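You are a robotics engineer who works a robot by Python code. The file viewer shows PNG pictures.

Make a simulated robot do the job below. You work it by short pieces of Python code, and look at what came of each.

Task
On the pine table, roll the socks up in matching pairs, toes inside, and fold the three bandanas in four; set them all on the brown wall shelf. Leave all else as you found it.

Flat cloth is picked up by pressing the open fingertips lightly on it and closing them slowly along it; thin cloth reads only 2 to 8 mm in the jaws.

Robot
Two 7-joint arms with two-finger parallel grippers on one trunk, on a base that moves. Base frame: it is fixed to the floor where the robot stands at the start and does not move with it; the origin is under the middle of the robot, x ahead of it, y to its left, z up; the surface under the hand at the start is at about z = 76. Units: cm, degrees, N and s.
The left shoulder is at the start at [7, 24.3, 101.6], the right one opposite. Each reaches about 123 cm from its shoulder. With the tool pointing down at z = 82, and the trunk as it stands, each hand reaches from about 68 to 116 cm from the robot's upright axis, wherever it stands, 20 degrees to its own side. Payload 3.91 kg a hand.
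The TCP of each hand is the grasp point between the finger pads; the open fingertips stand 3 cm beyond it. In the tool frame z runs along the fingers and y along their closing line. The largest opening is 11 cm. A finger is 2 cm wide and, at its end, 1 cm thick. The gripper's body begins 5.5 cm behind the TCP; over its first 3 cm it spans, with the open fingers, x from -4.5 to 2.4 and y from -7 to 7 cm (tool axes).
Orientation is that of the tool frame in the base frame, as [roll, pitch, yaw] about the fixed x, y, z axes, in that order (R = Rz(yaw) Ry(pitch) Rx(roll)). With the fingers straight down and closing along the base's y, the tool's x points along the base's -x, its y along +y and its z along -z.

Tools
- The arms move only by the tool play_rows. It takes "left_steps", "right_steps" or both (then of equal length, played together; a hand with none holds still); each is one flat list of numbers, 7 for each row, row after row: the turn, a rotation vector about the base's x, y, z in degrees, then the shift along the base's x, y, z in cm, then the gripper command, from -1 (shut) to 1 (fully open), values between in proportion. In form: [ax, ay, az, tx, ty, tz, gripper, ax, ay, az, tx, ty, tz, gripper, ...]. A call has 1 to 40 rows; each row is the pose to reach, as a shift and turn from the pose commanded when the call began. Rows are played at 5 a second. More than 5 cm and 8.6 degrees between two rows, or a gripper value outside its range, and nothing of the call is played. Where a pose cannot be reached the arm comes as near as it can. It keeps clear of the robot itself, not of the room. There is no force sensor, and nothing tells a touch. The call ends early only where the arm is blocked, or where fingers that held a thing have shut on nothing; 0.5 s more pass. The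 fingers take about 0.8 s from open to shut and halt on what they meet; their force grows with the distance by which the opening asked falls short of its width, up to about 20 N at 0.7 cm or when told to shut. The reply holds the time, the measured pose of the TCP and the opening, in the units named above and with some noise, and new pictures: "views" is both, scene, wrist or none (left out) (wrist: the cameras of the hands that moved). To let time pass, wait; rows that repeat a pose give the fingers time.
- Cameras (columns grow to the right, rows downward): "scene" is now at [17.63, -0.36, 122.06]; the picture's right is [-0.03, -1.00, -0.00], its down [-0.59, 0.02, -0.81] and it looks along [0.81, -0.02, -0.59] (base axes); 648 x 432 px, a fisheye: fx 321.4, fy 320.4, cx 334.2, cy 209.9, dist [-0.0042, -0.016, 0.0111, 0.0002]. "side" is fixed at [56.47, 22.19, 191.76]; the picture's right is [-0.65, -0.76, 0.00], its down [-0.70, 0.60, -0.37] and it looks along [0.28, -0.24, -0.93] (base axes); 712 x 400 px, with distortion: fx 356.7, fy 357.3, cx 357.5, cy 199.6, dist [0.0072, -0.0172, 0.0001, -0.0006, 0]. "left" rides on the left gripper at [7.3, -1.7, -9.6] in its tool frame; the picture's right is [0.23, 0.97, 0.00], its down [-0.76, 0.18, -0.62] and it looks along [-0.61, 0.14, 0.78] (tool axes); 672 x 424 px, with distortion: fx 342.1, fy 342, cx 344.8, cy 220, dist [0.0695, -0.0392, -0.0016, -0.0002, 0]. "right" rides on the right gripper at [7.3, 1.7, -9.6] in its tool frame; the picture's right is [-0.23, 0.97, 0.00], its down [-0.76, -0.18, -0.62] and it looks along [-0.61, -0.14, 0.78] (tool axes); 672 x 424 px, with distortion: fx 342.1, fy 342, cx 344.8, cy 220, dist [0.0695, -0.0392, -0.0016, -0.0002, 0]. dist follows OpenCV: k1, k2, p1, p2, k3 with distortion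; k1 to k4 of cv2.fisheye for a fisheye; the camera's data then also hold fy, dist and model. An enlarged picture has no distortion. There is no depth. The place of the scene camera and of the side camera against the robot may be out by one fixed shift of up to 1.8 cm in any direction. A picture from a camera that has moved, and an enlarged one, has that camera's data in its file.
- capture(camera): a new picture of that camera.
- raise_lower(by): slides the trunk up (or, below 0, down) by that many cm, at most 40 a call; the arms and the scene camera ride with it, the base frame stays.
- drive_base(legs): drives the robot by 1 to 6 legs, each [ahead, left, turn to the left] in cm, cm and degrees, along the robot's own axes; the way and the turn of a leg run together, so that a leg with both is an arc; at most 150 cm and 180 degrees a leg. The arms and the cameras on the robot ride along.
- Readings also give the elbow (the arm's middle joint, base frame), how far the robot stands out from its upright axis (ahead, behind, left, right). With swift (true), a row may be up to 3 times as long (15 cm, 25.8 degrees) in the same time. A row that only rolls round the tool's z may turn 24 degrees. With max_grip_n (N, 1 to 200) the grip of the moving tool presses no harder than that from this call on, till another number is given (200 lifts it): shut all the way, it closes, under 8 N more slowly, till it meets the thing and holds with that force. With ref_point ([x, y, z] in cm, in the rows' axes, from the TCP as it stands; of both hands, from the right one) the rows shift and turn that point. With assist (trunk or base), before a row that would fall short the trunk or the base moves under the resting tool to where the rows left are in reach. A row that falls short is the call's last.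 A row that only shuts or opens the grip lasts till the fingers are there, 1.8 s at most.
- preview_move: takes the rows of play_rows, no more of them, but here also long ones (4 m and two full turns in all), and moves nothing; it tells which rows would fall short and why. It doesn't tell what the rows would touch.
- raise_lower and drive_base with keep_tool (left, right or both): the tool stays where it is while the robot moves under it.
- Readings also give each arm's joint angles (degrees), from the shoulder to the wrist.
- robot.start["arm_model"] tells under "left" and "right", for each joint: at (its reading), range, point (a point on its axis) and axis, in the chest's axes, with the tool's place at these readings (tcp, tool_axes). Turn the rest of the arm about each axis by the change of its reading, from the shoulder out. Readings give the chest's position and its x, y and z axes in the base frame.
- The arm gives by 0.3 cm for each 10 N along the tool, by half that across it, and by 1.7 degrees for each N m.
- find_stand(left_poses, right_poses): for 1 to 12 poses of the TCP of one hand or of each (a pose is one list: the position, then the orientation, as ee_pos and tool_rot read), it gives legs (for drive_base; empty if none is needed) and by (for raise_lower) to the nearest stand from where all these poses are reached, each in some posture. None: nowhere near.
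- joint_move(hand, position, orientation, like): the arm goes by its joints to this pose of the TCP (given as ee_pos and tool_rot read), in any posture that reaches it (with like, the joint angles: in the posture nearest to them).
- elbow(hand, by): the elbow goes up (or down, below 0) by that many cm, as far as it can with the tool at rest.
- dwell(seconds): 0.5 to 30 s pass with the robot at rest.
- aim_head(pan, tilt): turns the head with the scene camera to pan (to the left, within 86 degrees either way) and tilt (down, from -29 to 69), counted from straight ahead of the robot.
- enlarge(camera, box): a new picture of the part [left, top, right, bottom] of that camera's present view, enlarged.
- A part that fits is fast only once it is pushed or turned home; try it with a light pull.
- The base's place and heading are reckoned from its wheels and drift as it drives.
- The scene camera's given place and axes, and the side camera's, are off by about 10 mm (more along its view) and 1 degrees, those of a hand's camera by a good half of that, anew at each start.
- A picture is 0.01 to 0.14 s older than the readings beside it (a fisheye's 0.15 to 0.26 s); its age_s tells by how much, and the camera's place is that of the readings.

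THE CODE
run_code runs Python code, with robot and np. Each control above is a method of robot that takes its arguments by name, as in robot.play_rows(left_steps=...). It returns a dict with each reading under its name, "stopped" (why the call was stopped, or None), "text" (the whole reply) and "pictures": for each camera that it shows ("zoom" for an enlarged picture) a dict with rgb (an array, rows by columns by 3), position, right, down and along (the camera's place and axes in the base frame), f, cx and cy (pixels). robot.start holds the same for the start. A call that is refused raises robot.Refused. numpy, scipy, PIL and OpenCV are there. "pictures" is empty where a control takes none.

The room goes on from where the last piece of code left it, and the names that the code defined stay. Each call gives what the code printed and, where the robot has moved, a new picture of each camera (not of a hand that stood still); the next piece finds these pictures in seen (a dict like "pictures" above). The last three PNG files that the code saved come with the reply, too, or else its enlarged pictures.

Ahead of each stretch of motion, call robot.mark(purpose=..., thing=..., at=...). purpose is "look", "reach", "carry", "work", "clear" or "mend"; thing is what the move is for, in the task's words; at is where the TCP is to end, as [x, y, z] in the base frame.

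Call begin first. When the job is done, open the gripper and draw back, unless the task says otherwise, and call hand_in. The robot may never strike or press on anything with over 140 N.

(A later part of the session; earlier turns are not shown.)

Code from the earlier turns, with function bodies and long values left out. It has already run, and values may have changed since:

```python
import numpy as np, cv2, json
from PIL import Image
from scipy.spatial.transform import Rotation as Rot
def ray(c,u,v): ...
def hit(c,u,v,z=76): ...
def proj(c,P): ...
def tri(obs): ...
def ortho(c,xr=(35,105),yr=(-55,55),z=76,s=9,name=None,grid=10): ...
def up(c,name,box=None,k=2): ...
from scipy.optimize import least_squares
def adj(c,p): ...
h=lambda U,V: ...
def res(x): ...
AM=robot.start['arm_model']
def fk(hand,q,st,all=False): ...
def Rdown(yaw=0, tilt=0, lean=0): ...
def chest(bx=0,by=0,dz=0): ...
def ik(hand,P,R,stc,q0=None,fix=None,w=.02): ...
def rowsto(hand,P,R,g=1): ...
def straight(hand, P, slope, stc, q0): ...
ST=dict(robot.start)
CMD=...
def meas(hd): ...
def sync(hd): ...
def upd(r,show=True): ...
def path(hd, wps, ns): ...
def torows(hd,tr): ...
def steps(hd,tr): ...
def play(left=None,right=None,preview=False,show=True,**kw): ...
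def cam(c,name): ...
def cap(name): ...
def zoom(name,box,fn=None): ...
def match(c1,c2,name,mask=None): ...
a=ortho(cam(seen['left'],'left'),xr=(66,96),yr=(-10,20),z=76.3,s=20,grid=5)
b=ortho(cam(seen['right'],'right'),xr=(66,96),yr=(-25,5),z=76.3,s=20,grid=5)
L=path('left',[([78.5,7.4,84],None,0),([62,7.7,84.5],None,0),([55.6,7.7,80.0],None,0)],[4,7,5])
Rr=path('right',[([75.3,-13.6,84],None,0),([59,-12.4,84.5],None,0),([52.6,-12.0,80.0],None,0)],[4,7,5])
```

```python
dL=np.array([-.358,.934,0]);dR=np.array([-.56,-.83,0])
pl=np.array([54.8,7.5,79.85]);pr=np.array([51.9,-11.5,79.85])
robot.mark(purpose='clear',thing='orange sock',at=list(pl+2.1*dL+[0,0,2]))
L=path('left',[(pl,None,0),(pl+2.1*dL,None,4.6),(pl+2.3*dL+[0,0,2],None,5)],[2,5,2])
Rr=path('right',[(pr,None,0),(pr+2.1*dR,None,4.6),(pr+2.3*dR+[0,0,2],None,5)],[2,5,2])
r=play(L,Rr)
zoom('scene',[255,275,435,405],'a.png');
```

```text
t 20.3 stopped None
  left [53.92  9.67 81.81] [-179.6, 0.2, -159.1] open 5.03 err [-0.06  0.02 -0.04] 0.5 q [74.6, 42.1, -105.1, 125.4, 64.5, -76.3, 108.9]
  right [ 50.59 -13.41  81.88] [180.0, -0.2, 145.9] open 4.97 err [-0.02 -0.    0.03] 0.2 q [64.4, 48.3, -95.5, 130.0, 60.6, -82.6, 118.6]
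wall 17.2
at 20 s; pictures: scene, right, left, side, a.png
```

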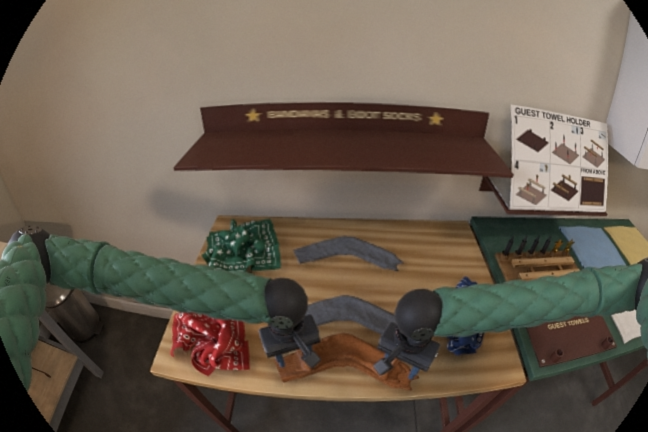

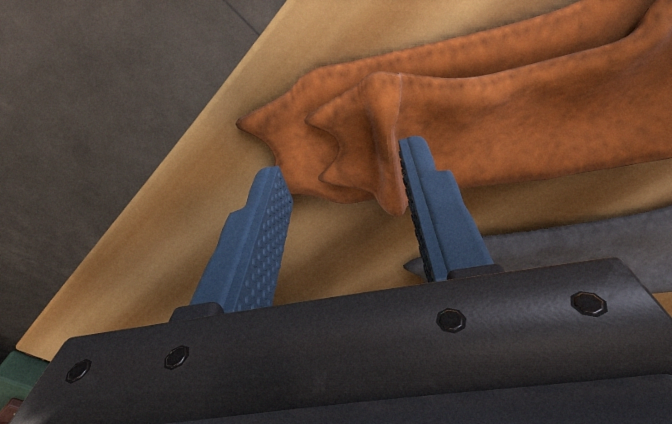

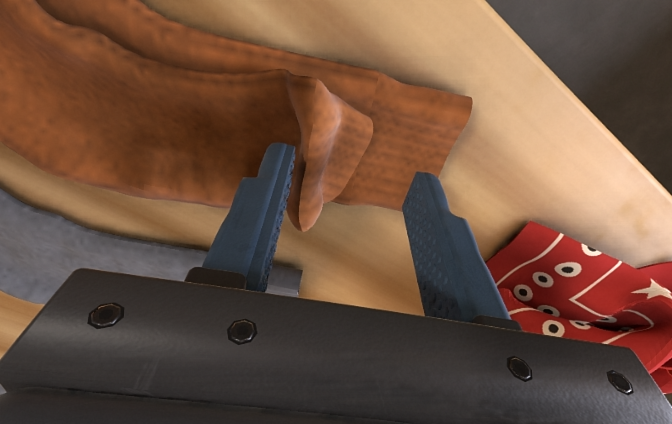

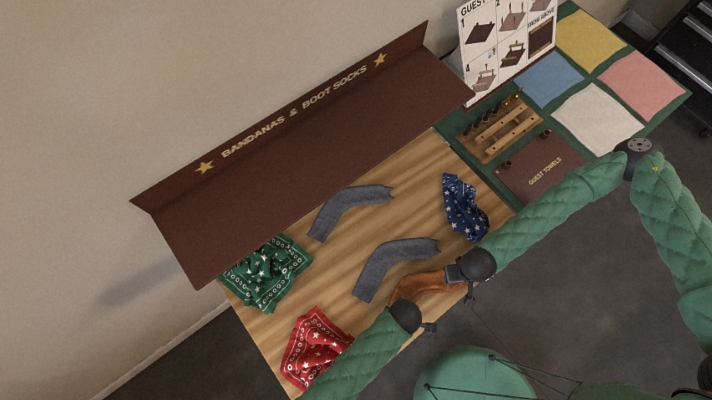

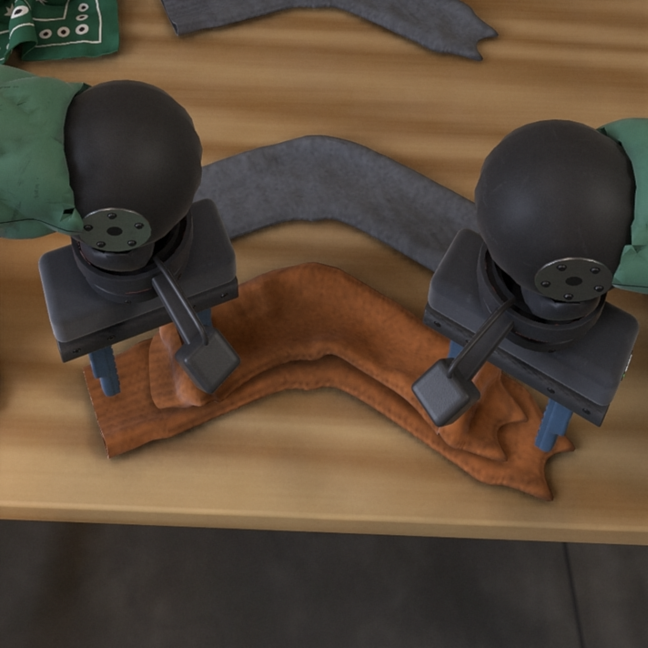

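```python
def mark_pts(im,xr,yr,s,pts,col=(255,0,0)):
    for p in pts: cv2.circle(im,(int((yr[1]-p[1])*s),int((xr[1]-p[0])*s)),4,col,-1)
    return im
def tips(hd,P=None,R=None,w=None):
    P=CMD[hd][0] if P is None else np.array(P,float);R=CMD[hd][1] if R is None else R;w=CMD[hd][2] if w is None else w
    return [P+R@np.array([a,b*(w/2+c),3]) for a in(-1,1) for b in(-1,1) for c in(0,1)]
a=ortho(cam(seen['left'],'left'),xr=(44,66),yr=(-5,20),z=76.5,s=24,grid=5);mark_pts(a,(44,66),(-5,20),24,tips('left'))
b=ortho(cam(seen['right'],'right'),xr=(44,66),yr=(-25,0),z=76.5,s=24,grid=5)
Image.fromarray(np.hstack([a,b])).save('a.png')
zoom('side',[365,255,485,345],'b.png')
for sl in (5,15):
  for P in([64,2,96],):
    q,c=straight('right',np.array(P),sl,chest(.3,0,25),np.array([60,50,-88,120,80,0,168.]))
    p,T,pts=fk('right',q,chest(.3,0,25),True);print(q.round(1),T.round(2),pts[3].round(0))
print(ik('left',np.array([64,2,124]),Rdown(73),chest(.3,0,25),ST['left_joint angles']))
for hd in('left','right'): print(fk(hd,ST[hd+'_joint angles'],ST)[0]-ST[hd+'_ee_pos'],np.degrees(Rot.from_matrix(fk(hd,ST[hd+'_joint angles'],ST)[1]@meas(hd)[1].T).as_rotvec()))
```

```text
[ 54.8  48.4 -83.1 120.8  80.    0.  168. ] [[ 0.16  0.94  0.3 ]
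 [ 0.04 -0.31  0.95]
 [ 0.99 -0.14 -0.09]] [ 40. -62. 104.]
[  75.5   47.7 -103.2  120.8   80.     0.   168. ] [[ 0.05  0.98  0.22]
 [ 0.26 -0.22  0.94]
 [ 0.97  0.01 -0.26]] [ 46. -62. 115.]
(array([104.18230454,  33.19295773, -86.5178344 , 114.69602296,
       105.5493349 , -95.13731055, 155.56210453]), np.float64(0.0017334219725128762))
[-0.50615961  0.01753254  0.58048607] [-0.03340921 -0.60158311  0.03662048]
[-0.56284462 -0.00955531  0.54493413] [-0.07215411 -0.55491298 -0.01872122]
at 20 s; pictures: a.png, b.png
```

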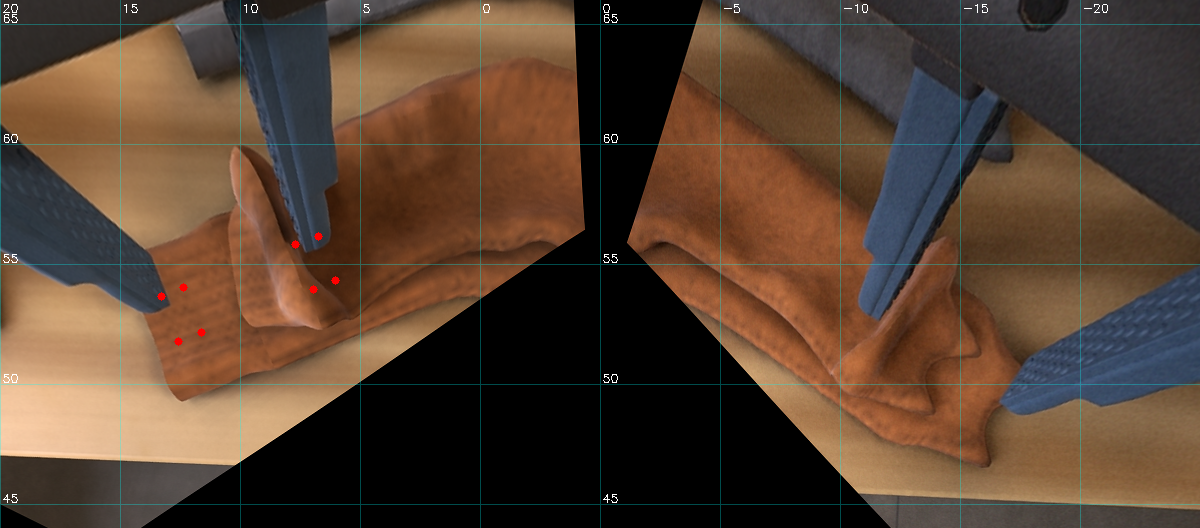

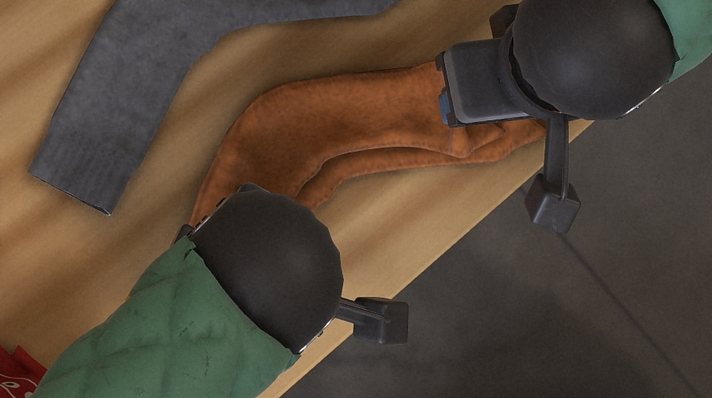

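```python
robot.mark(purpose='reach',thing='orange socks',at=[54.2,9.2,79.3])
L=path('left',[([54.2,9.2,79.25],Rdown(21,0,-3),5.2),(None,None,5.2)],[4,1])
r=play(L)
L=path('left',[([54.6,8.2,79.35],None,0)],[9])
robot.mark(purpose='work',thing='orange socks',at=[54.6,8.2,79.35])
r=play(L,max_grip_n=15)
zoom('left',[200,30,520,270],'a.png');
```

```text
t 21.8 stopped None
  left [54.18  9.2  79.44] [-177.1, -0.1, -159.1] open 5.28 err [-0.02  0.    0.19] 0.2 q [72.7, 42.1, -105.6, 124.0, 62.0, -72.7, 108.3]
  right [ 50.6  -13.42  81.85] [180.0, -0.2, 145.9] open 4.97 err [-0.01 -0.01  0.  ] 0.2 q [64.4, 48.3, -95.5, 130.0, 60.6, -82.6, 118.6]
wall 8.8
t 24.5 stopped None
  left [54.58  8.18 79.51] [-176.8, 0.1, -159.1] open 0.68 err [-0.02 -0.02  0.16] 0.2 q [72.5, 41.0, -105.1, 123.3, 62.0, -73.0, 108.8]
  right [ 50.59 -13.41  81.87] [180.0, -0.2, 145.9] open 4.97 err [-0.02 -0.    0.02] 0.2 q [64.4, 48.3, -95.5, 130.0, 60.6, -82.6, 118.6]
wall 22.3
at 25 s; pictures: scene, left, side, a.png
```

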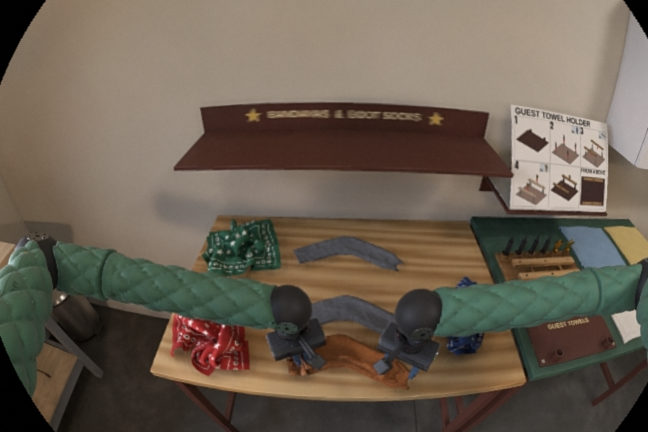

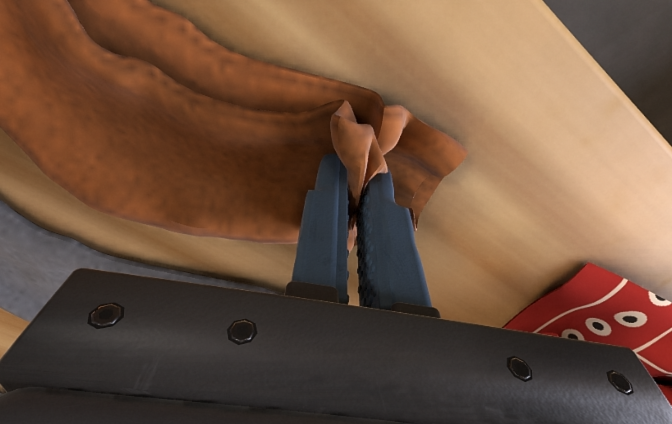

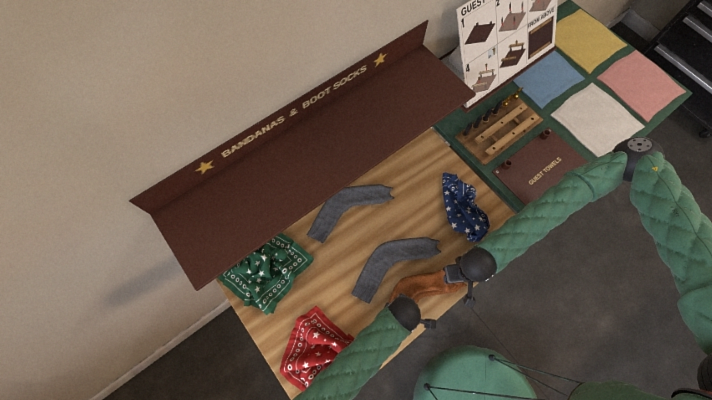

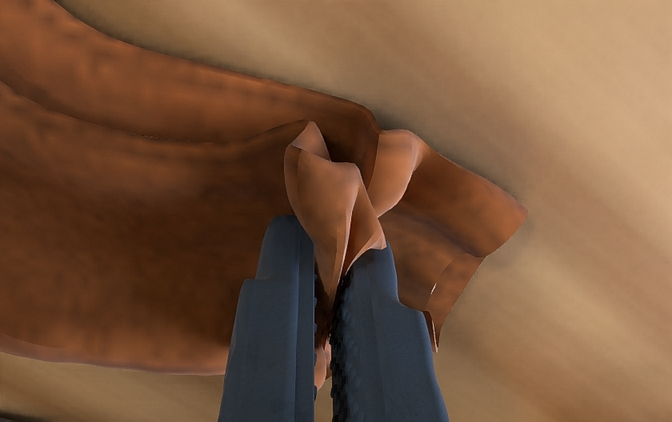

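```python
s0=robot.start;A0=np.array(s0['chest axes']).T;c0=np.array(s0['chest position'])
COR={}
for hd in('left','right'):
    R0=Rot.from_euler('xyz',s0[hd+'_tool_rot'],degrees=True).as_matrix()
    Rc=Rot.from_matrix(A0.T@R0@np.array(AM[hd]['tool_axes'])).as_matrix()
    COR[hd]=(Rc,A0.T@(np.array(s0[hd+'_ee_pos'])-c0)-Rc@np.array(AM[hd]['tcp']))
fk_raw=fk
def fk(hand,q,st,all=False):
    I={'chest axes':np.eye(3),'chest position':np.zeros(3)}
    P,T,pts=fk_raw(hand,q,I,True);Rc,t=COR[hand]
    A=Rot.from_matrix(np.array(st['chest axes']).T).as_matrix();c=np.array(st['chest position'])
    f=lambda p:A@(Rc@p+t)+c
    T=Rot.from_matrix(A@Rc@T).as_matrix()
    return (f(P),T,[f(p) for p in pts]) if all else (f(P),T)
for hd in('left','right'): print(fk(hd,ST[hd+'_joint angles'],ST)[0]-ST[hd+'_ee_pos'],np.degrees(Rot.from_matrix(fk(hd,ST[hd+'_joint angles'],ST)[1]@meas(hd)[1].T).as_rotvec()))
qs,c=straight('right',np.array([64,0,96.]),8,ST,np.array([60,50,-88,120,80,0,166.]))
print(qs.round(1))
def jpath(hd,q1,n,w1=None,q0=None):
    q0=np.array(ST[hd+'_joint angles'] if q0 is None else q0);w0=CMD[hd][2];w1=w0 if w1 is None else w1;out=[]
    for i in range(1,n+1):
        u=i/n;u=.35*u+.65*(3*u*u-2*u**3)
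        P,T=fk(hd,q0+(q1-q0)*u,ST);out.append((P,T,w0+(w1-w0)*u))
    return out
Rr=jpath('right',qs,22,8)
print(np.round([r_[0] for r_ in Rr],1).tolist())
L=path('left',[([55.5,8,86],Rdown(21),0),([59,13,106],Rdown(35),0),([66.5,14,122],Rdown(73),0)],[4,9,9])
play(L,Rr,preview=True)
```

```text
[ 0.04415656 -0.01061776 -0.00373989] [0.05069491 0.00683731 0.12749748]
[-0.03580135 -0.05370881 -0.01703662] [-0.0766524   0.01509999 -0.02173322]
[ 59.3  50.6 -87.4 121.1  80.    0.  166. ]
[[50.6, -13.0, 81.8], [50.8, -12.3, 81.8], [51.0, -11.5, 81.8], [51.2, -10.6, 81.9], [51.5, -9.5, 82.0], [51.9, -8.4, 82.3], [52.4, -7.2, 82.7], [52.9, -6.0, 83.2], [53.5, -4.9, 83.9], [54.3, -3.8, 84.7], [55.1, -2.8, 85.6], [55.9, -1.9, 86.6], [56.9, -1.1, 87.7], [57.8, -0.5, 88.8], [58.8, -0.1, 90.0], [59.8, 0.2, 91.1], [60.7, 0.3, 92.2], [61.6, 0.4, 93.2], [62.4, 0.3, 94.1], [63.0, 0.2, 94.9], [63.6, 0.1, 95.5], [64.0, -0.0, 96.0]]
{'left': [2.5, 4.2], 'right': [1.6, 6.6]} every row is in reach
at 25 s; pictures: scene, side
```

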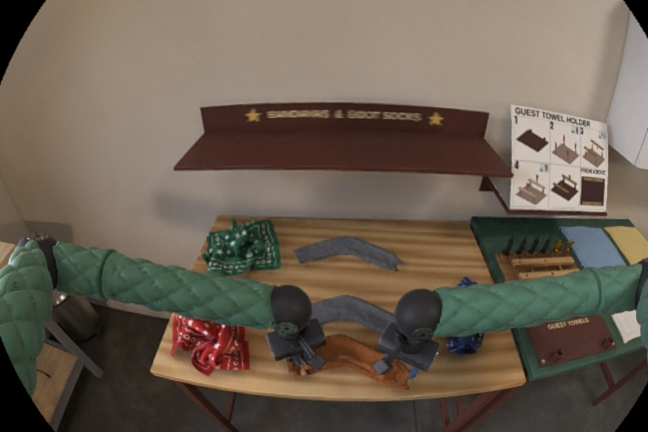

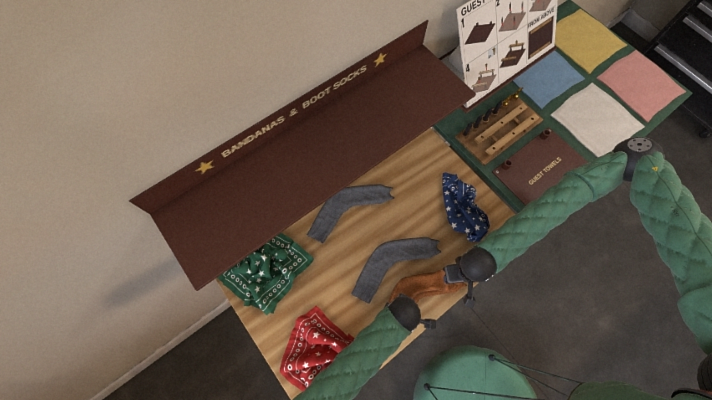

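```python
def jpath2(hd,q1,Ps,w1=None):
    q0=np.array(ST[hd+'_joint angles']);w0=CMD[hd][2];w1=w0 if w1 is None else w1;out=[];n=len(Ps);Q=[]
    for i in range(1,n+1):
        u=i/n;u=.35*u+.65*(3*u*u-2*u**3);q=q0+(q1-q0)*u
        def f(v):
            qq=q.copy();qq[[0,1,3]]=v;return fk(hd,qq,ST)[0]-Ps[i-1]
        q[[0,1,3]]=least_squares(f,q[[0,1,3]]).x
        P,T=fk(hd,q,ST);out.append((P,T,w0+(w1-w0)*u));Q.append(q)
    return out,np.array(Q)
Ps=[t[0] for t in path('right',[([54,-12,90],None,None),([64,0,96],None,None)],[8,14])]
Rr,Q=jpath2('right',qs,Ps,8);print(Q[::3].round(0))
play(L,Rr,preview=True)
robot.mark(purpose='carry',thing='orange socks',at=[66.5,14,122])
r=play(L,Rr)
```

```text
[[ 65.  49. -95. 130.  61. -81. 120.]
 [ 67.  52. -95. 132.  63. -73. 124.]
 [ 69.  56. -93. 133.  66. -61. 131.]
 [ 68.  59. -92. 132.  69. -46. 139.]
 [ 66.  58. -90. 130.  73. -31. 148.]
 [ 63.  56. -89. 126.  76. -18. 156.]
 [ 61.  53. -88. 123.  78.  -7. 162.]
 [ 59.  51. -87. 121.  80.   0. 166.]]
{'left': [2.5, 4.2], 'right': [1.6, 6.6]} every row is in reach
t 30.0 stopped None
  left [ 66.51  14.04 121.98] [-179.9, 0.1, -107.2] open 0.62 err [ 0.01  0.04 -0.02] 0.2 q [101.6, 45.3, -86.6, 116.7, 102.0, -96.5, 145.1]
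  right [ 6.403e+01 -4.000e-02  9.607e+01] [-151.5, -80.9, 43.5] open 7.96 err [ 0.03 -0.04  0.07] 0.3 q [43.3, 48.4, -68.1, 121.2, 87.9, -11.6, 152.8]
wall 52.8
at 30 s; pictures: scene, right, left, side
```

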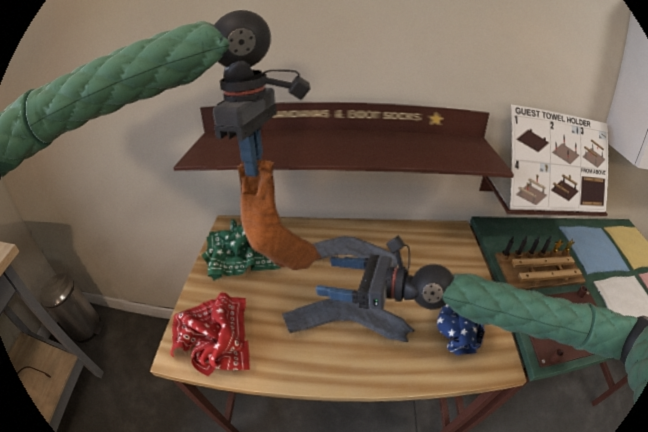

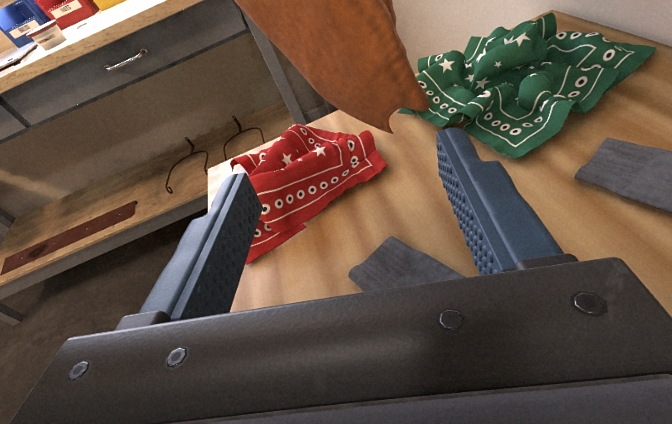

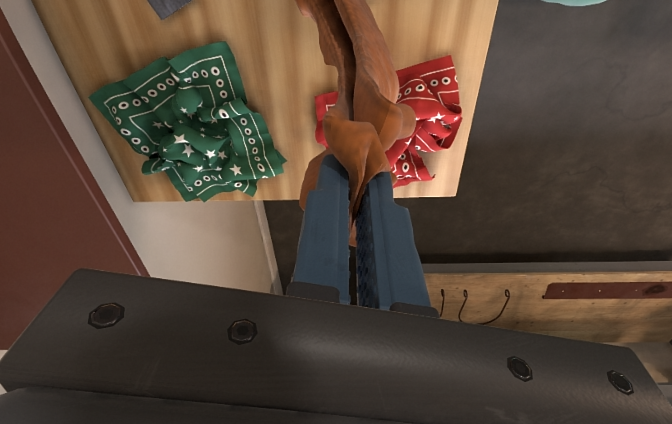

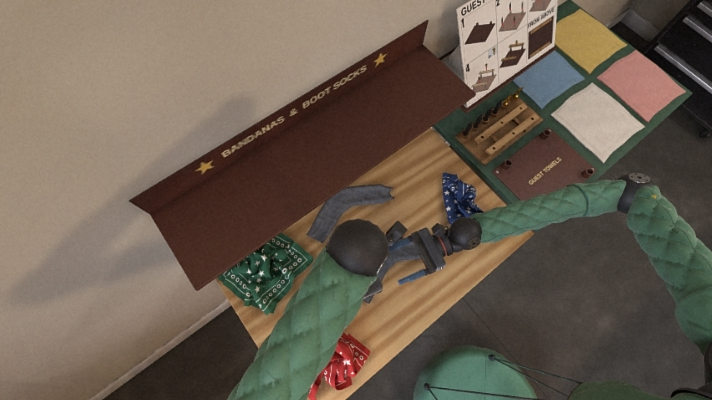

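```python
zs=zoom('scene',[215,140,385,310],'a.png')
zr=zoom('right',[220,0,480,165],'b.png')
zl=zoom('left',[240,0,480,200],'c.png')
print(ST['right_elbow'],r['text'])
```

```text
[34.4, -62.4, 99.5] time_s: 30.0
left_ee_pos: [66.51, 14.04, 121.98]
left_tool_rot: [-179.9, 0.1, -107.2]
left_opening: 0.62
left_joint angles: [101.6, 45.3, -86.6, 116.7, 102.0, -96.5, 145.1]
left_elbow: [46.8, 60.1, 135.0]
right_ee_pos: [64.03, -0.04, 96.07]
right_tool_rot: [-151.5, -80.9, 43.5]
right_opening: 7.96
right_joint angles: [43.3, 48.4, -68.1, 121.2, 87.9, -11.6, 152.8]
right_elbow: [34.4, -62.4, 99.5]
left joints allow a turn about the tool's z of: [310.0, -30.0]
right joints allow a turn about the tool's z of: [90.0, -360.0]
trunk travel left (down, up): [-71.1, 22.9]
robot x, y, heading: [-0.04, -0.02, -0.0]
stands out: [73.0, 27.0, 68.0, 71.0]
chest position: [1.11, -0.01, 126.49]
chest axes: [[1.0, 0.0, -0.0088], [0.0, 1.0, 0.0001], [0.0088, -0.0001, 1.0]]
head pan, tilt: [-1.5, 35.7]
at 31 s; pictures: a.png, b.png, c.png
```

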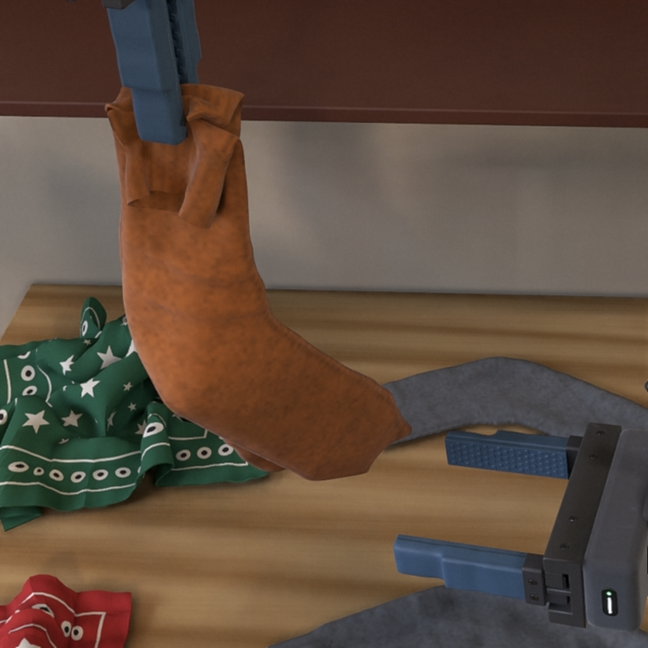

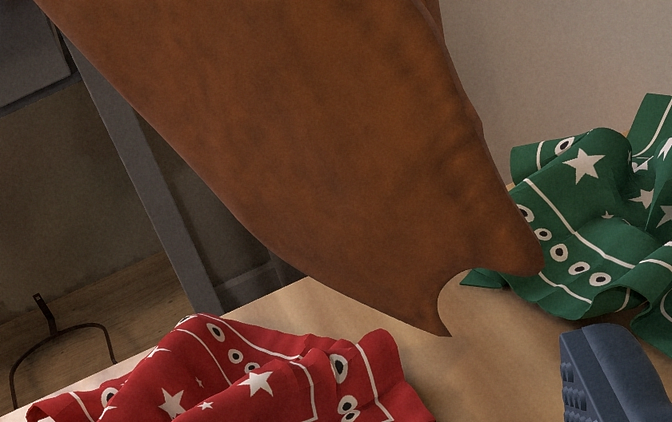

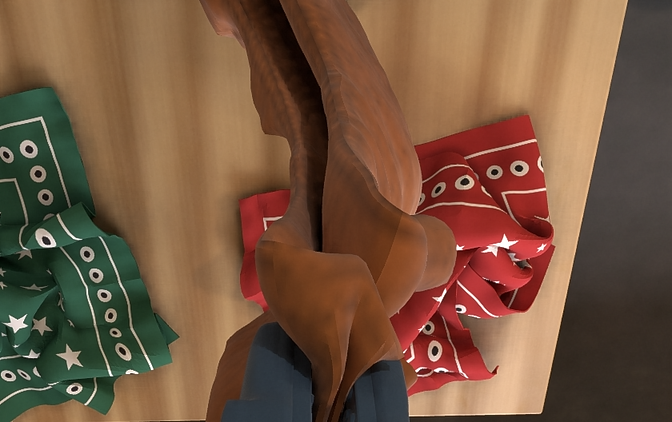

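```python
zs2=zoom('scene',[245,205,365,315],'a.png')
sc=cap('scene');rc=cap('right');lc=cap('left')
print(sc['position'],ST['time_s'])
print(tri([(zs,411,430),(zr,540,272)]),tri([(zs,367,470),(zr,448,336)]))
for hd in('left','right'):
    P,R=meas(hd);w=ST[hd+'_opening']
    print(hd,proj(zs,[P+R@np.array([a,b*(w/2+1),3]) for a in(-1,1) for b in(-1,1)]).round(0).tolist())
up(rc,'b.png',k=1.5);up(lc,'c.png',k=1.5)
```

```text
[ 20.70417482   0.94515702 144.79763371] 30.0
(array([69.5881582 ,  3.41509222, 96.00514354]), [0.2, 0.2]) (array([68.6182176 ,  6.13140906, 93.71474848]), [0.13, 0.13])
left [[160.0, 110.0], [132.0, 137.0], [199.0, 116.0], [172.0, 143.0]]
right [[392.0, 571.0], [450.0, 454.0], [387.0, 544.0], [446.0, 428.0]]
at 31 s; pictures: a.png, b.png, c.png
```

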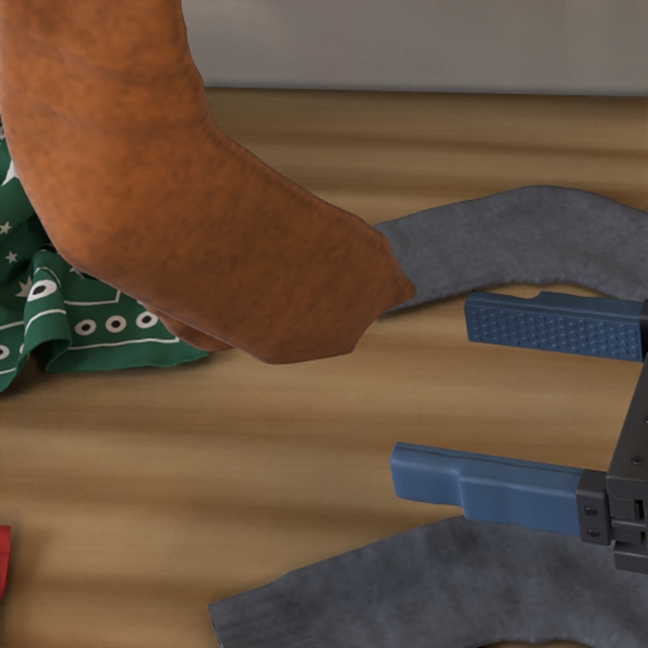

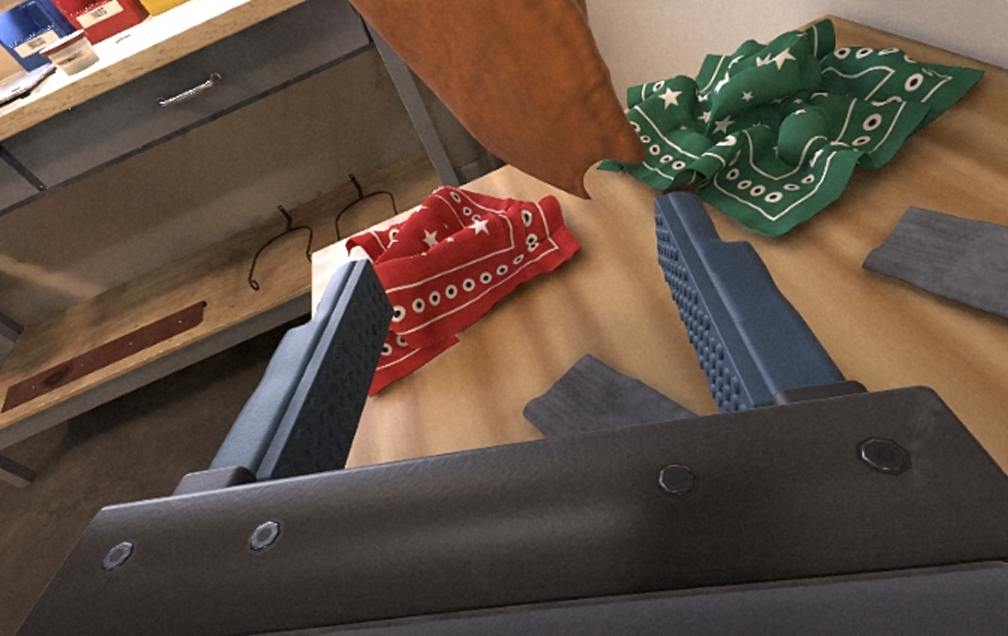

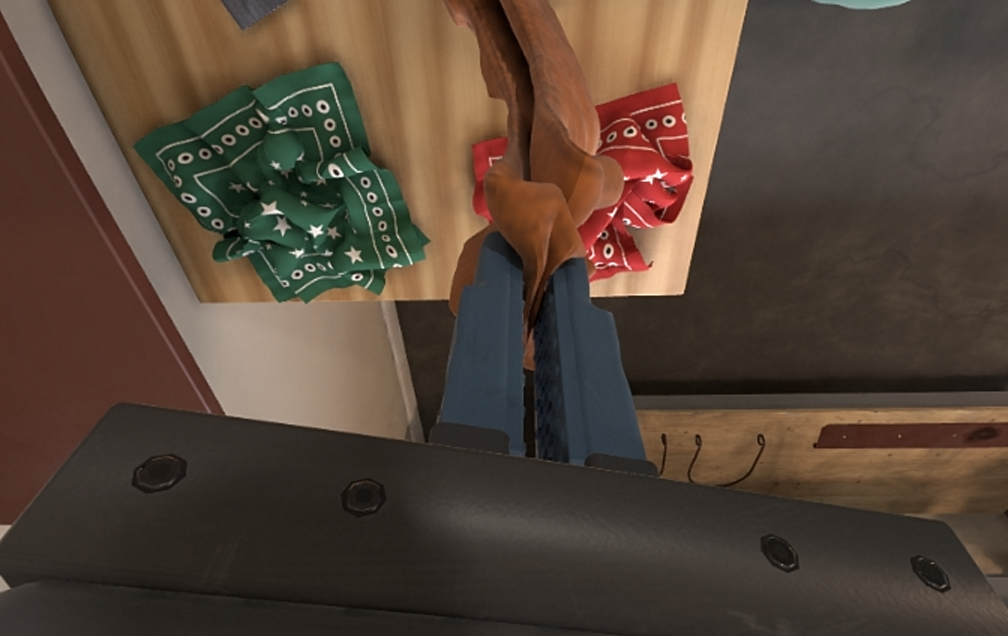

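```python
def spin(hd,ang,n,P=None,R=None,w=None):
    P=CMD[hd][0] if P is None else P;R=CMD[hd][1] if R is None else R;w=CMD[hd][2] if w is None else w
    return [(P,R@Rot.from_euler('z',ang*i/n,degrees=True).as_matrix(),w) for i in range(1,n+1)]
play(right=spin('right',-600,30),preview=True)
qn=np.array(ST['right_joint angles']);qn[5]=0
Pn,Rn=fk('right',qn,ST);print(Pn,Rn.round(2))
tr=path('right',[(Pn,Rn,None)],[3]);tr+=spin('right',-560,28,Pn,Rn)
play(right=tr,preview=True)
def onplane(c,u,v,p,n):
    o,d=ray(c,u,v);return o+d*np.dot(p-o,n)/np.dot(d,n)
p0=np.array([66.5,14,119]);n=np.cross([2.6,-9.3,0],[0,0,1])
for nm,uv in dict(inner=(268,312),heel=(160,395),sole=(310,481),top=(385,388),A=(283,470),legL=(122,230),legR=(250,230)).items(): print(nm,onplane(zs,*uv,p0,n).round(1))
```

```text
{'right': [0.0, 20.0]} every row is in reach
[65.95227372 -0.58412883 99.38100096] [[ 0.05  0.91  0.4 ]
 [-0.06 -0.4   0.91]
 [ 1.   -0.07  0.03]]
{'right': [1.7, 20.0]} every row is in reach
inner [ 67.4  10.7 107.2]
heel [ 65.7  16.7 102.9]
sole [67.7  9.5 93.9]
top [ 69.1   4.8 100.2]
A [67.3 11.  95.3]
legL [ 65.7  16.8 113.7]
legR [ 67.3  11.  112.6]
at 31 s; pictures: scene, side
```

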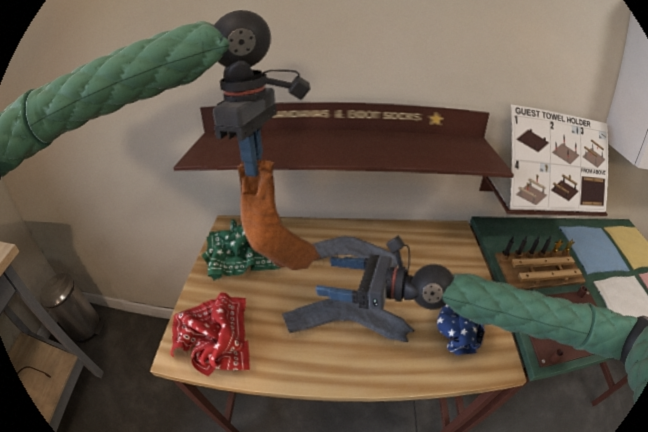

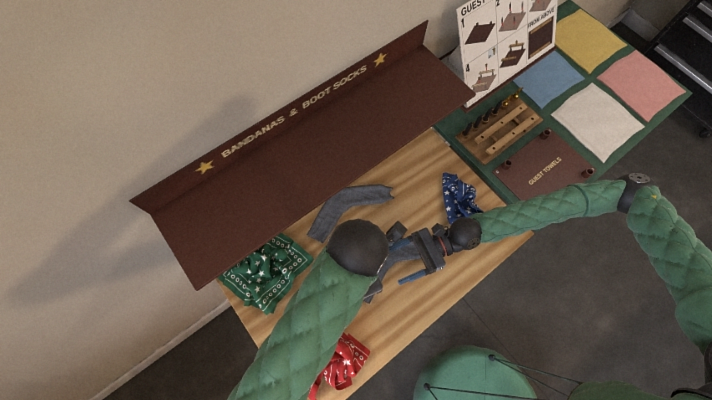

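```python
play(right=spin('right',-710,36),preview=True)
play(right=spin('right',200,10),preview=True)
```

```text
Traceback (most recent call last):
  File "code25", line 2, in <module>
    play(right=spin('right',-710,36),preview=True)
    ~~~~^^^^^^^^^^^^^^^^^^^^^^^^^^^^^^^^^^^^^^^^^^
  File "code8", line 60, in play
    print({hd:np.round(steps(hd,tr),1).tolist() for hd,tr in T.items()},robot.preview_move(**a)['text']);return
                                                                        ~~~~~~~~~~~~~~~~~~^^^^^
Refused: -408.83873404745106 is not a number from -400 to 400
at 31 s; pictures: none, as the robot has not moved
```

```python
def torows(hd,tr):
    p0,R0,_=CMD[hd];out=[]
    for P,R,w in tr:
        out+=list(np.degrees(Rot.from_matrix(R@R0.T).as_rotvec()))+list(P-p0)+[float(np.clip(2*w/11-1,-1,1))]
    return [float(v) for v in out]
play(right=spin('right',-700,35),preview=True)
play(right=spin('right',200,10),preview=True)
```

```text
{'right': [0.0, 20.0]} right hand would fall short: row 10, 11, 12, 13, 14, 28, 29, 30, 31, 32 (row 10: joint 5, 7 at its end (1 is at the shoulder); short by 0.3 cm and 69.0 degrees; another posture of the arm reaches the last pose; with assist the robot looks for a place from which the rows are in reach)
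{'right': [0.0, 20.0]} right hand would fall short: row 5, 6, 7, 8, 9, 10 (row 5: joint 5, 7 at its end (1 is at the shoulder); short by 0.1 cm and 10.0 degrees; another posture of the arm reaches the last pose; with assist the robot looks for a place from which the rows are in reach)
at 31 s; pictures: scene, side
```

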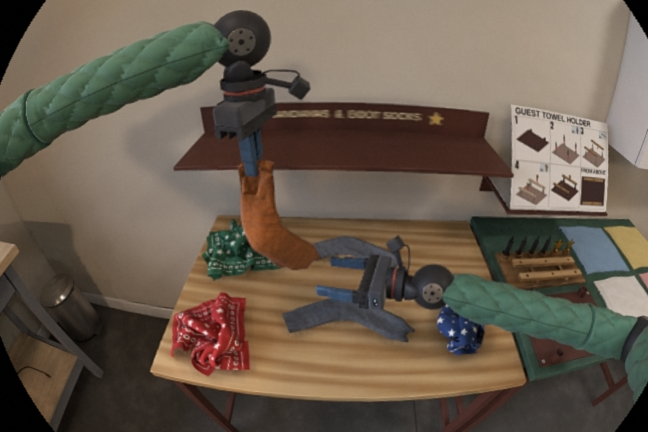

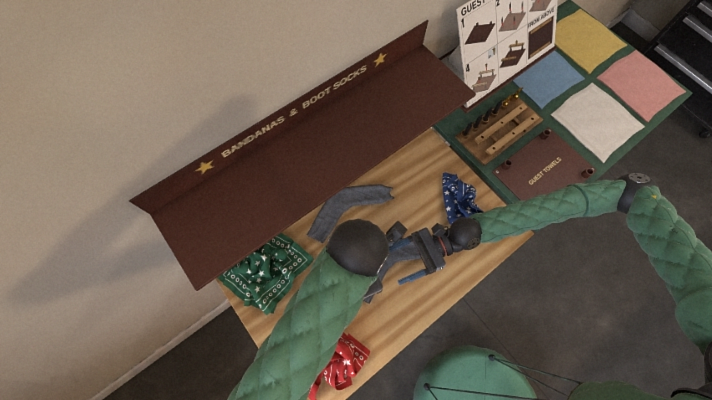

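```python
def torows(hd,tr):
    p0,R0,_=CMD[hd];out=[];prev=np.zeros(3)
    for P,R,w in tr:
        rv=Rot.from_matrix(R@R0.T).as_rotvec();a=np.linalg.norm(rv)
        if a>1e-6: rv=min([rv+rv/a*2*np.pi*k for k in(-1,0,1)],key=lambda v:np.linalg.norm(v-prev))
        prev=rv
        out+=list(np.degrees(rv))+list(P-p0)+[float(np.clip(2*w/11-1,-1,1))]
    return [float(v) for v in out]
play(right=spin('right',-418,19),preview=True)
print(CMD['right'][1].round(2))
```

```text
{'right': [0.0, 22.0]} every row is in reach
[[ 0.11  0.95  0.3 ]
 [ 0.11 -0.32  0.94]
 [ 0.99 -0.07 -0.14]]
at 31 s; pictures: scene, side
```

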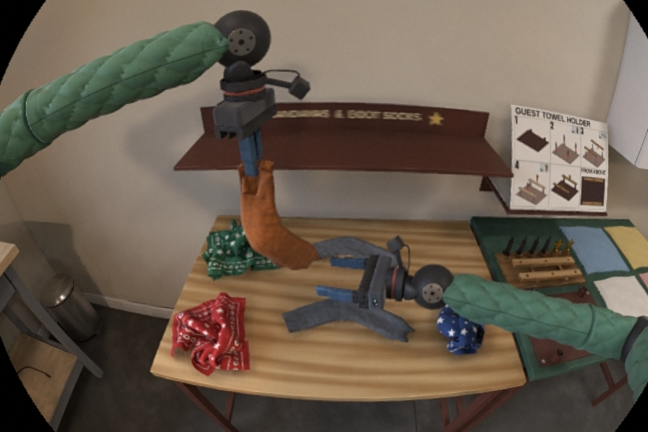

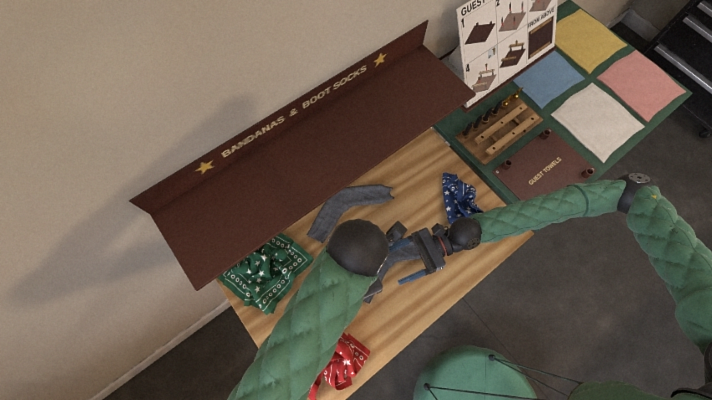

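```python
O=CMD['right'][0].copy();RS0=CMD['right'][1].copy();ax=RS0[:,2].copy()
bv=np.cross(ax,[0,0,1]);bv/=np.linalg.norm(bv);uv_=np.cross(bv,ax);sh=np.array([ax[0],ax[1],0]);sh/=np.linalg.norm(sh)
print(ax,bv,uv_)
def Rax(v,a): return Rot.from_rotvec(np.array(v)/np.linalg.norm(v)*np.radians(a)).as_matrix()
RL=Rax(bv,20)@Rdown(43);print(RL[:,2])
tip=O+np.array([0,0,24.2])-.8*sh
PL=tip-3*RL[:,2]
L=path('left',[([66.5,11,123],Rax(bv,14)@Rdown(50),0),(PL,RL,0)],[7,9])
play(L,preview=True);print(PL)
print(ik('left',PL,RL,ST,ST['left_joint angles']))
```

```text
[ 0.30457461  0.94226597 -0.1391731 ] [ 0.95152616 -0.30756784  0.        ] [0.04280517 0.13242685 0.99026807]
[ 0.1051944   0.32544111 -0.93969262]
{'left': [1.9, 3.8]} every row is in reach
[ 63.43836254  -1.73754426 123.01907786]
(array([ 106.72527951,   23.03102263,  -91.15414136,  112.72497274,
         99.19848382, -108.00172522,  131.3845168 ]), np.float64(0.0006329003079824736))
at 31 s; pictures: scene, side
```

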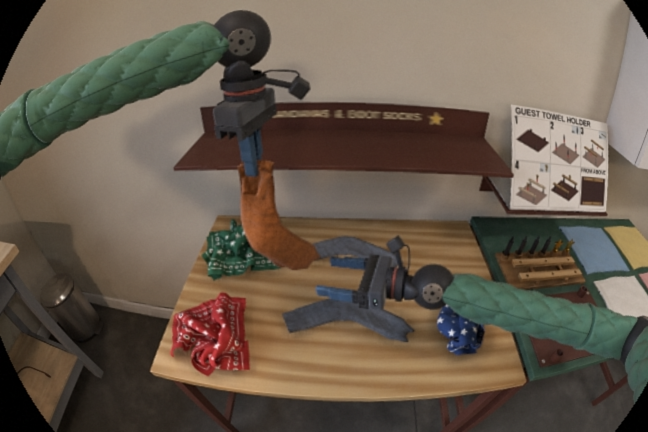

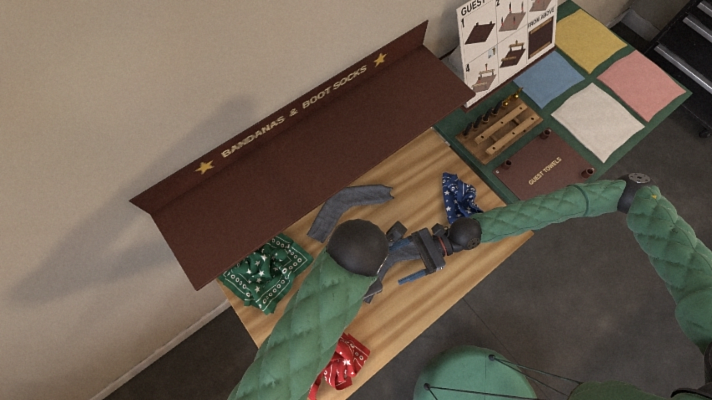

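```python
PL2=PL+3*sh
robot.mark(purpose='carry',thing='orange socks',at=list(PL2))
L=path('left',[([66.5,11,123],Rax(bv,14)@Rdown(50),0),(PL2,RL,0)],[7,9])
r=play(L)
rc=cap('right');up(rc,'b.png',k=1.5)
zs=zoom('scene',[255,140,425,310],'a.png')
```

```text
t 34.7 stopped None
  left [ 64.46   1.1  122.97] [170.3, 17.3, -138.5] open 0.62 err [ 0.1  -0.02 -0.05] 0.3 q [115.0, 25.6, -100.6, 113.7, 102.4, -99.8, 127.4]
  right [ 6.403e+01 -4.000e-02  9.602e+01] [-151.0, -80.9, 43.0] open 7.96 err [ 0.03 -0.04  0.02] 0.3 q [43.3, 48.3, -68.2, 121.2, 87.2, -11.6, 153.5]
wall 29.6
at 35 s; pictures: scene, left, side, b.png, a.png
```

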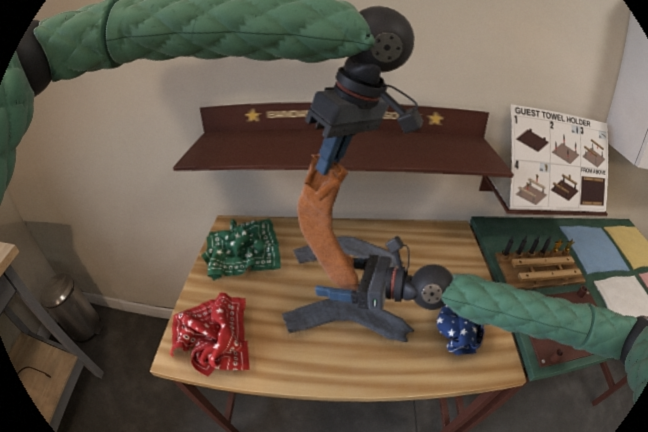

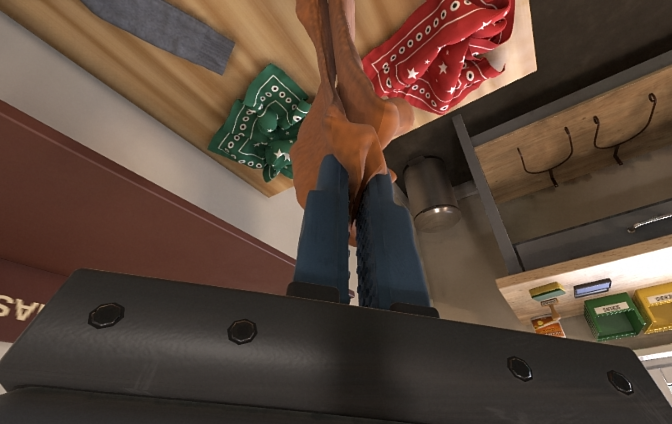

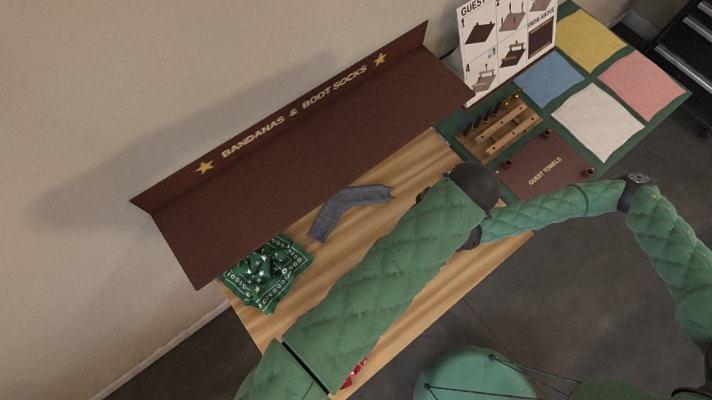

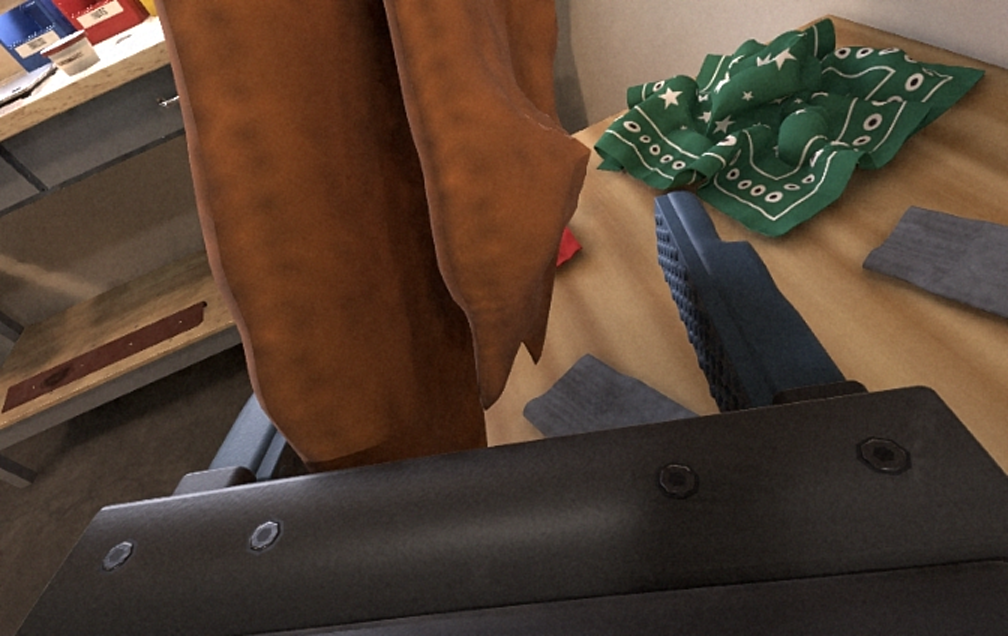

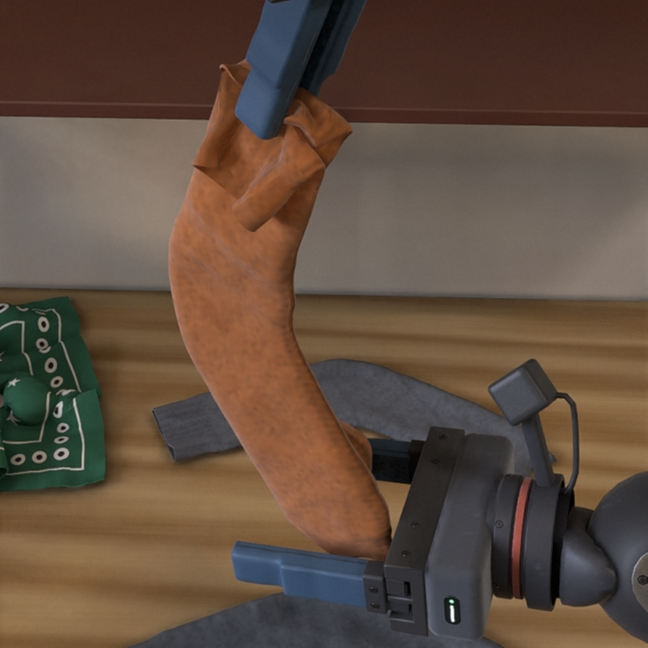

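```python
def totool(hd,P):
    p,R=meas(hd);return (R.T@(np.array(P)-p)).round(1)
for nm,uv in dict(Atip1=(487,405),Atip2=(537,362),Apleat=(586,150),Bedge=(255,400),Bedge2=(200,200)).items():
    o,d=ray(rc,uv[0]/1.5,uv[1]/1.5);print(nm,[totool('right',o+d*t).tolist() for t in(8,10,12,14)])
for nm,uv in dict(Bsole=(325,553),Btop=(388,520),Apleat=(368,445),inner=(293,315),heel=(172,270)).items():
    print(nm,[totool('right',onplane(zs,*uv,O+k*bv,bv)).tolist() for k in(-2,0,2)])
zs2=zoom('scene',[300,225,400,325],'a.png')
zr=zoom('right',[120,0,480,330],'b.png')
```

```text
Atip1 [[1.4, 0.0, -4.3], [0.0, -0.4, -3.0], [-1.3, -0.9, -1.6], [-2.7, -1.3, -0.2]]
Atip2 [[1.7, 0.9, -3.9], [0.4, 0.6, -2.4], [-0.9, 0.4, -0.9], [-2.3, 0.2, 0.6]]
Apleat [[4.2, 2.2, -2.3], [3.5, 2.2, -0.4], [2.8, 2.3, 1.5], [2.1, 2.4, 3.3]]
Bedge [[2.8, -2.9, -4.8], [1.7, -4.0, -3.6], [0.7, -5.2, -2.4], [-0.4, -6.4, -1.1]]
Bedge2 [[5.1, -2.8, -3.5], [4.7, -4.0, -1.9], [4.2, -5.1, -0.4], [3.7, -6.3, 1.2]]
Bsole [[-1.2, -2.0, -1.3], [-3.5, 0.2, -0.5], [-5.7, 2.4, 0.4]]
Btop [[2.1, -2.2, -5.2], [-0.0, -0.1, -4.5], [-2.1, 2.1, -3.8]]
Apleat [[7.2, -2.6, -4.7], [5.4, -0.5, -3.9], [3.6, 1.7, -3.2]]
inner [[14.9, -3.2, -1.9], [13.5, -1.1, -1.0], [12.1, 1.0, -0.2]]
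heel [[17.0, -3.3, 3.8], [15.7, -1.2, 4.9], [14.4, 0.9, 6.1]]
at 35 s; pictures: a.png, b.png
```

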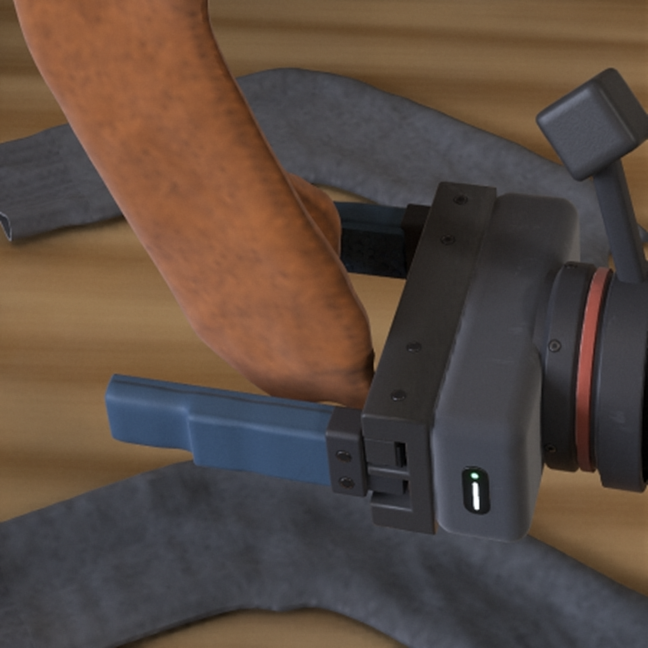

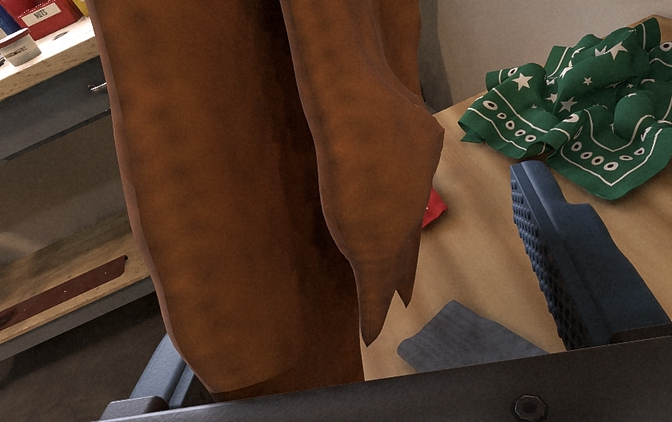

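```python
P=CMD['left'][0]-2.3*uv_+1.2*ax+.7*bv
robot.mark(purpose='reach',thing='toes of the orange socks',at=list(O))
L=path('left',[(P,None,0),(None,None,0)],[4,5])
Rr=path('right',[(None,None,6),(None,None,0)],[4,5])
r=play(L,Rr,max_grip_n=15)
zs=zoom('scene',[255,150,425,320],'a.png')
```

```text
t 39.1 stopped None
  left [ 65.32   1.68 120.55] [170.3, 17.3, -138.5] open 0.62 err [ 0.03 -0.05 -0.02] 0.3 q [113.3, 26.0, -101.7, 113.7, 100.2, -98.8, 127.2]
  right [ 6.397e+01 -9.000e-02  9.603e+01] [-150.4, -80.8, 42.4] open 0.43 err [-0.03 -0.09  0.03] 0.4 q [43.4, 48.4, -68.4, 121.2, 87.3, -11.5, 153.5]
wall 38.3
at 39 s; pictures: scene, right, left, side, a.png
```

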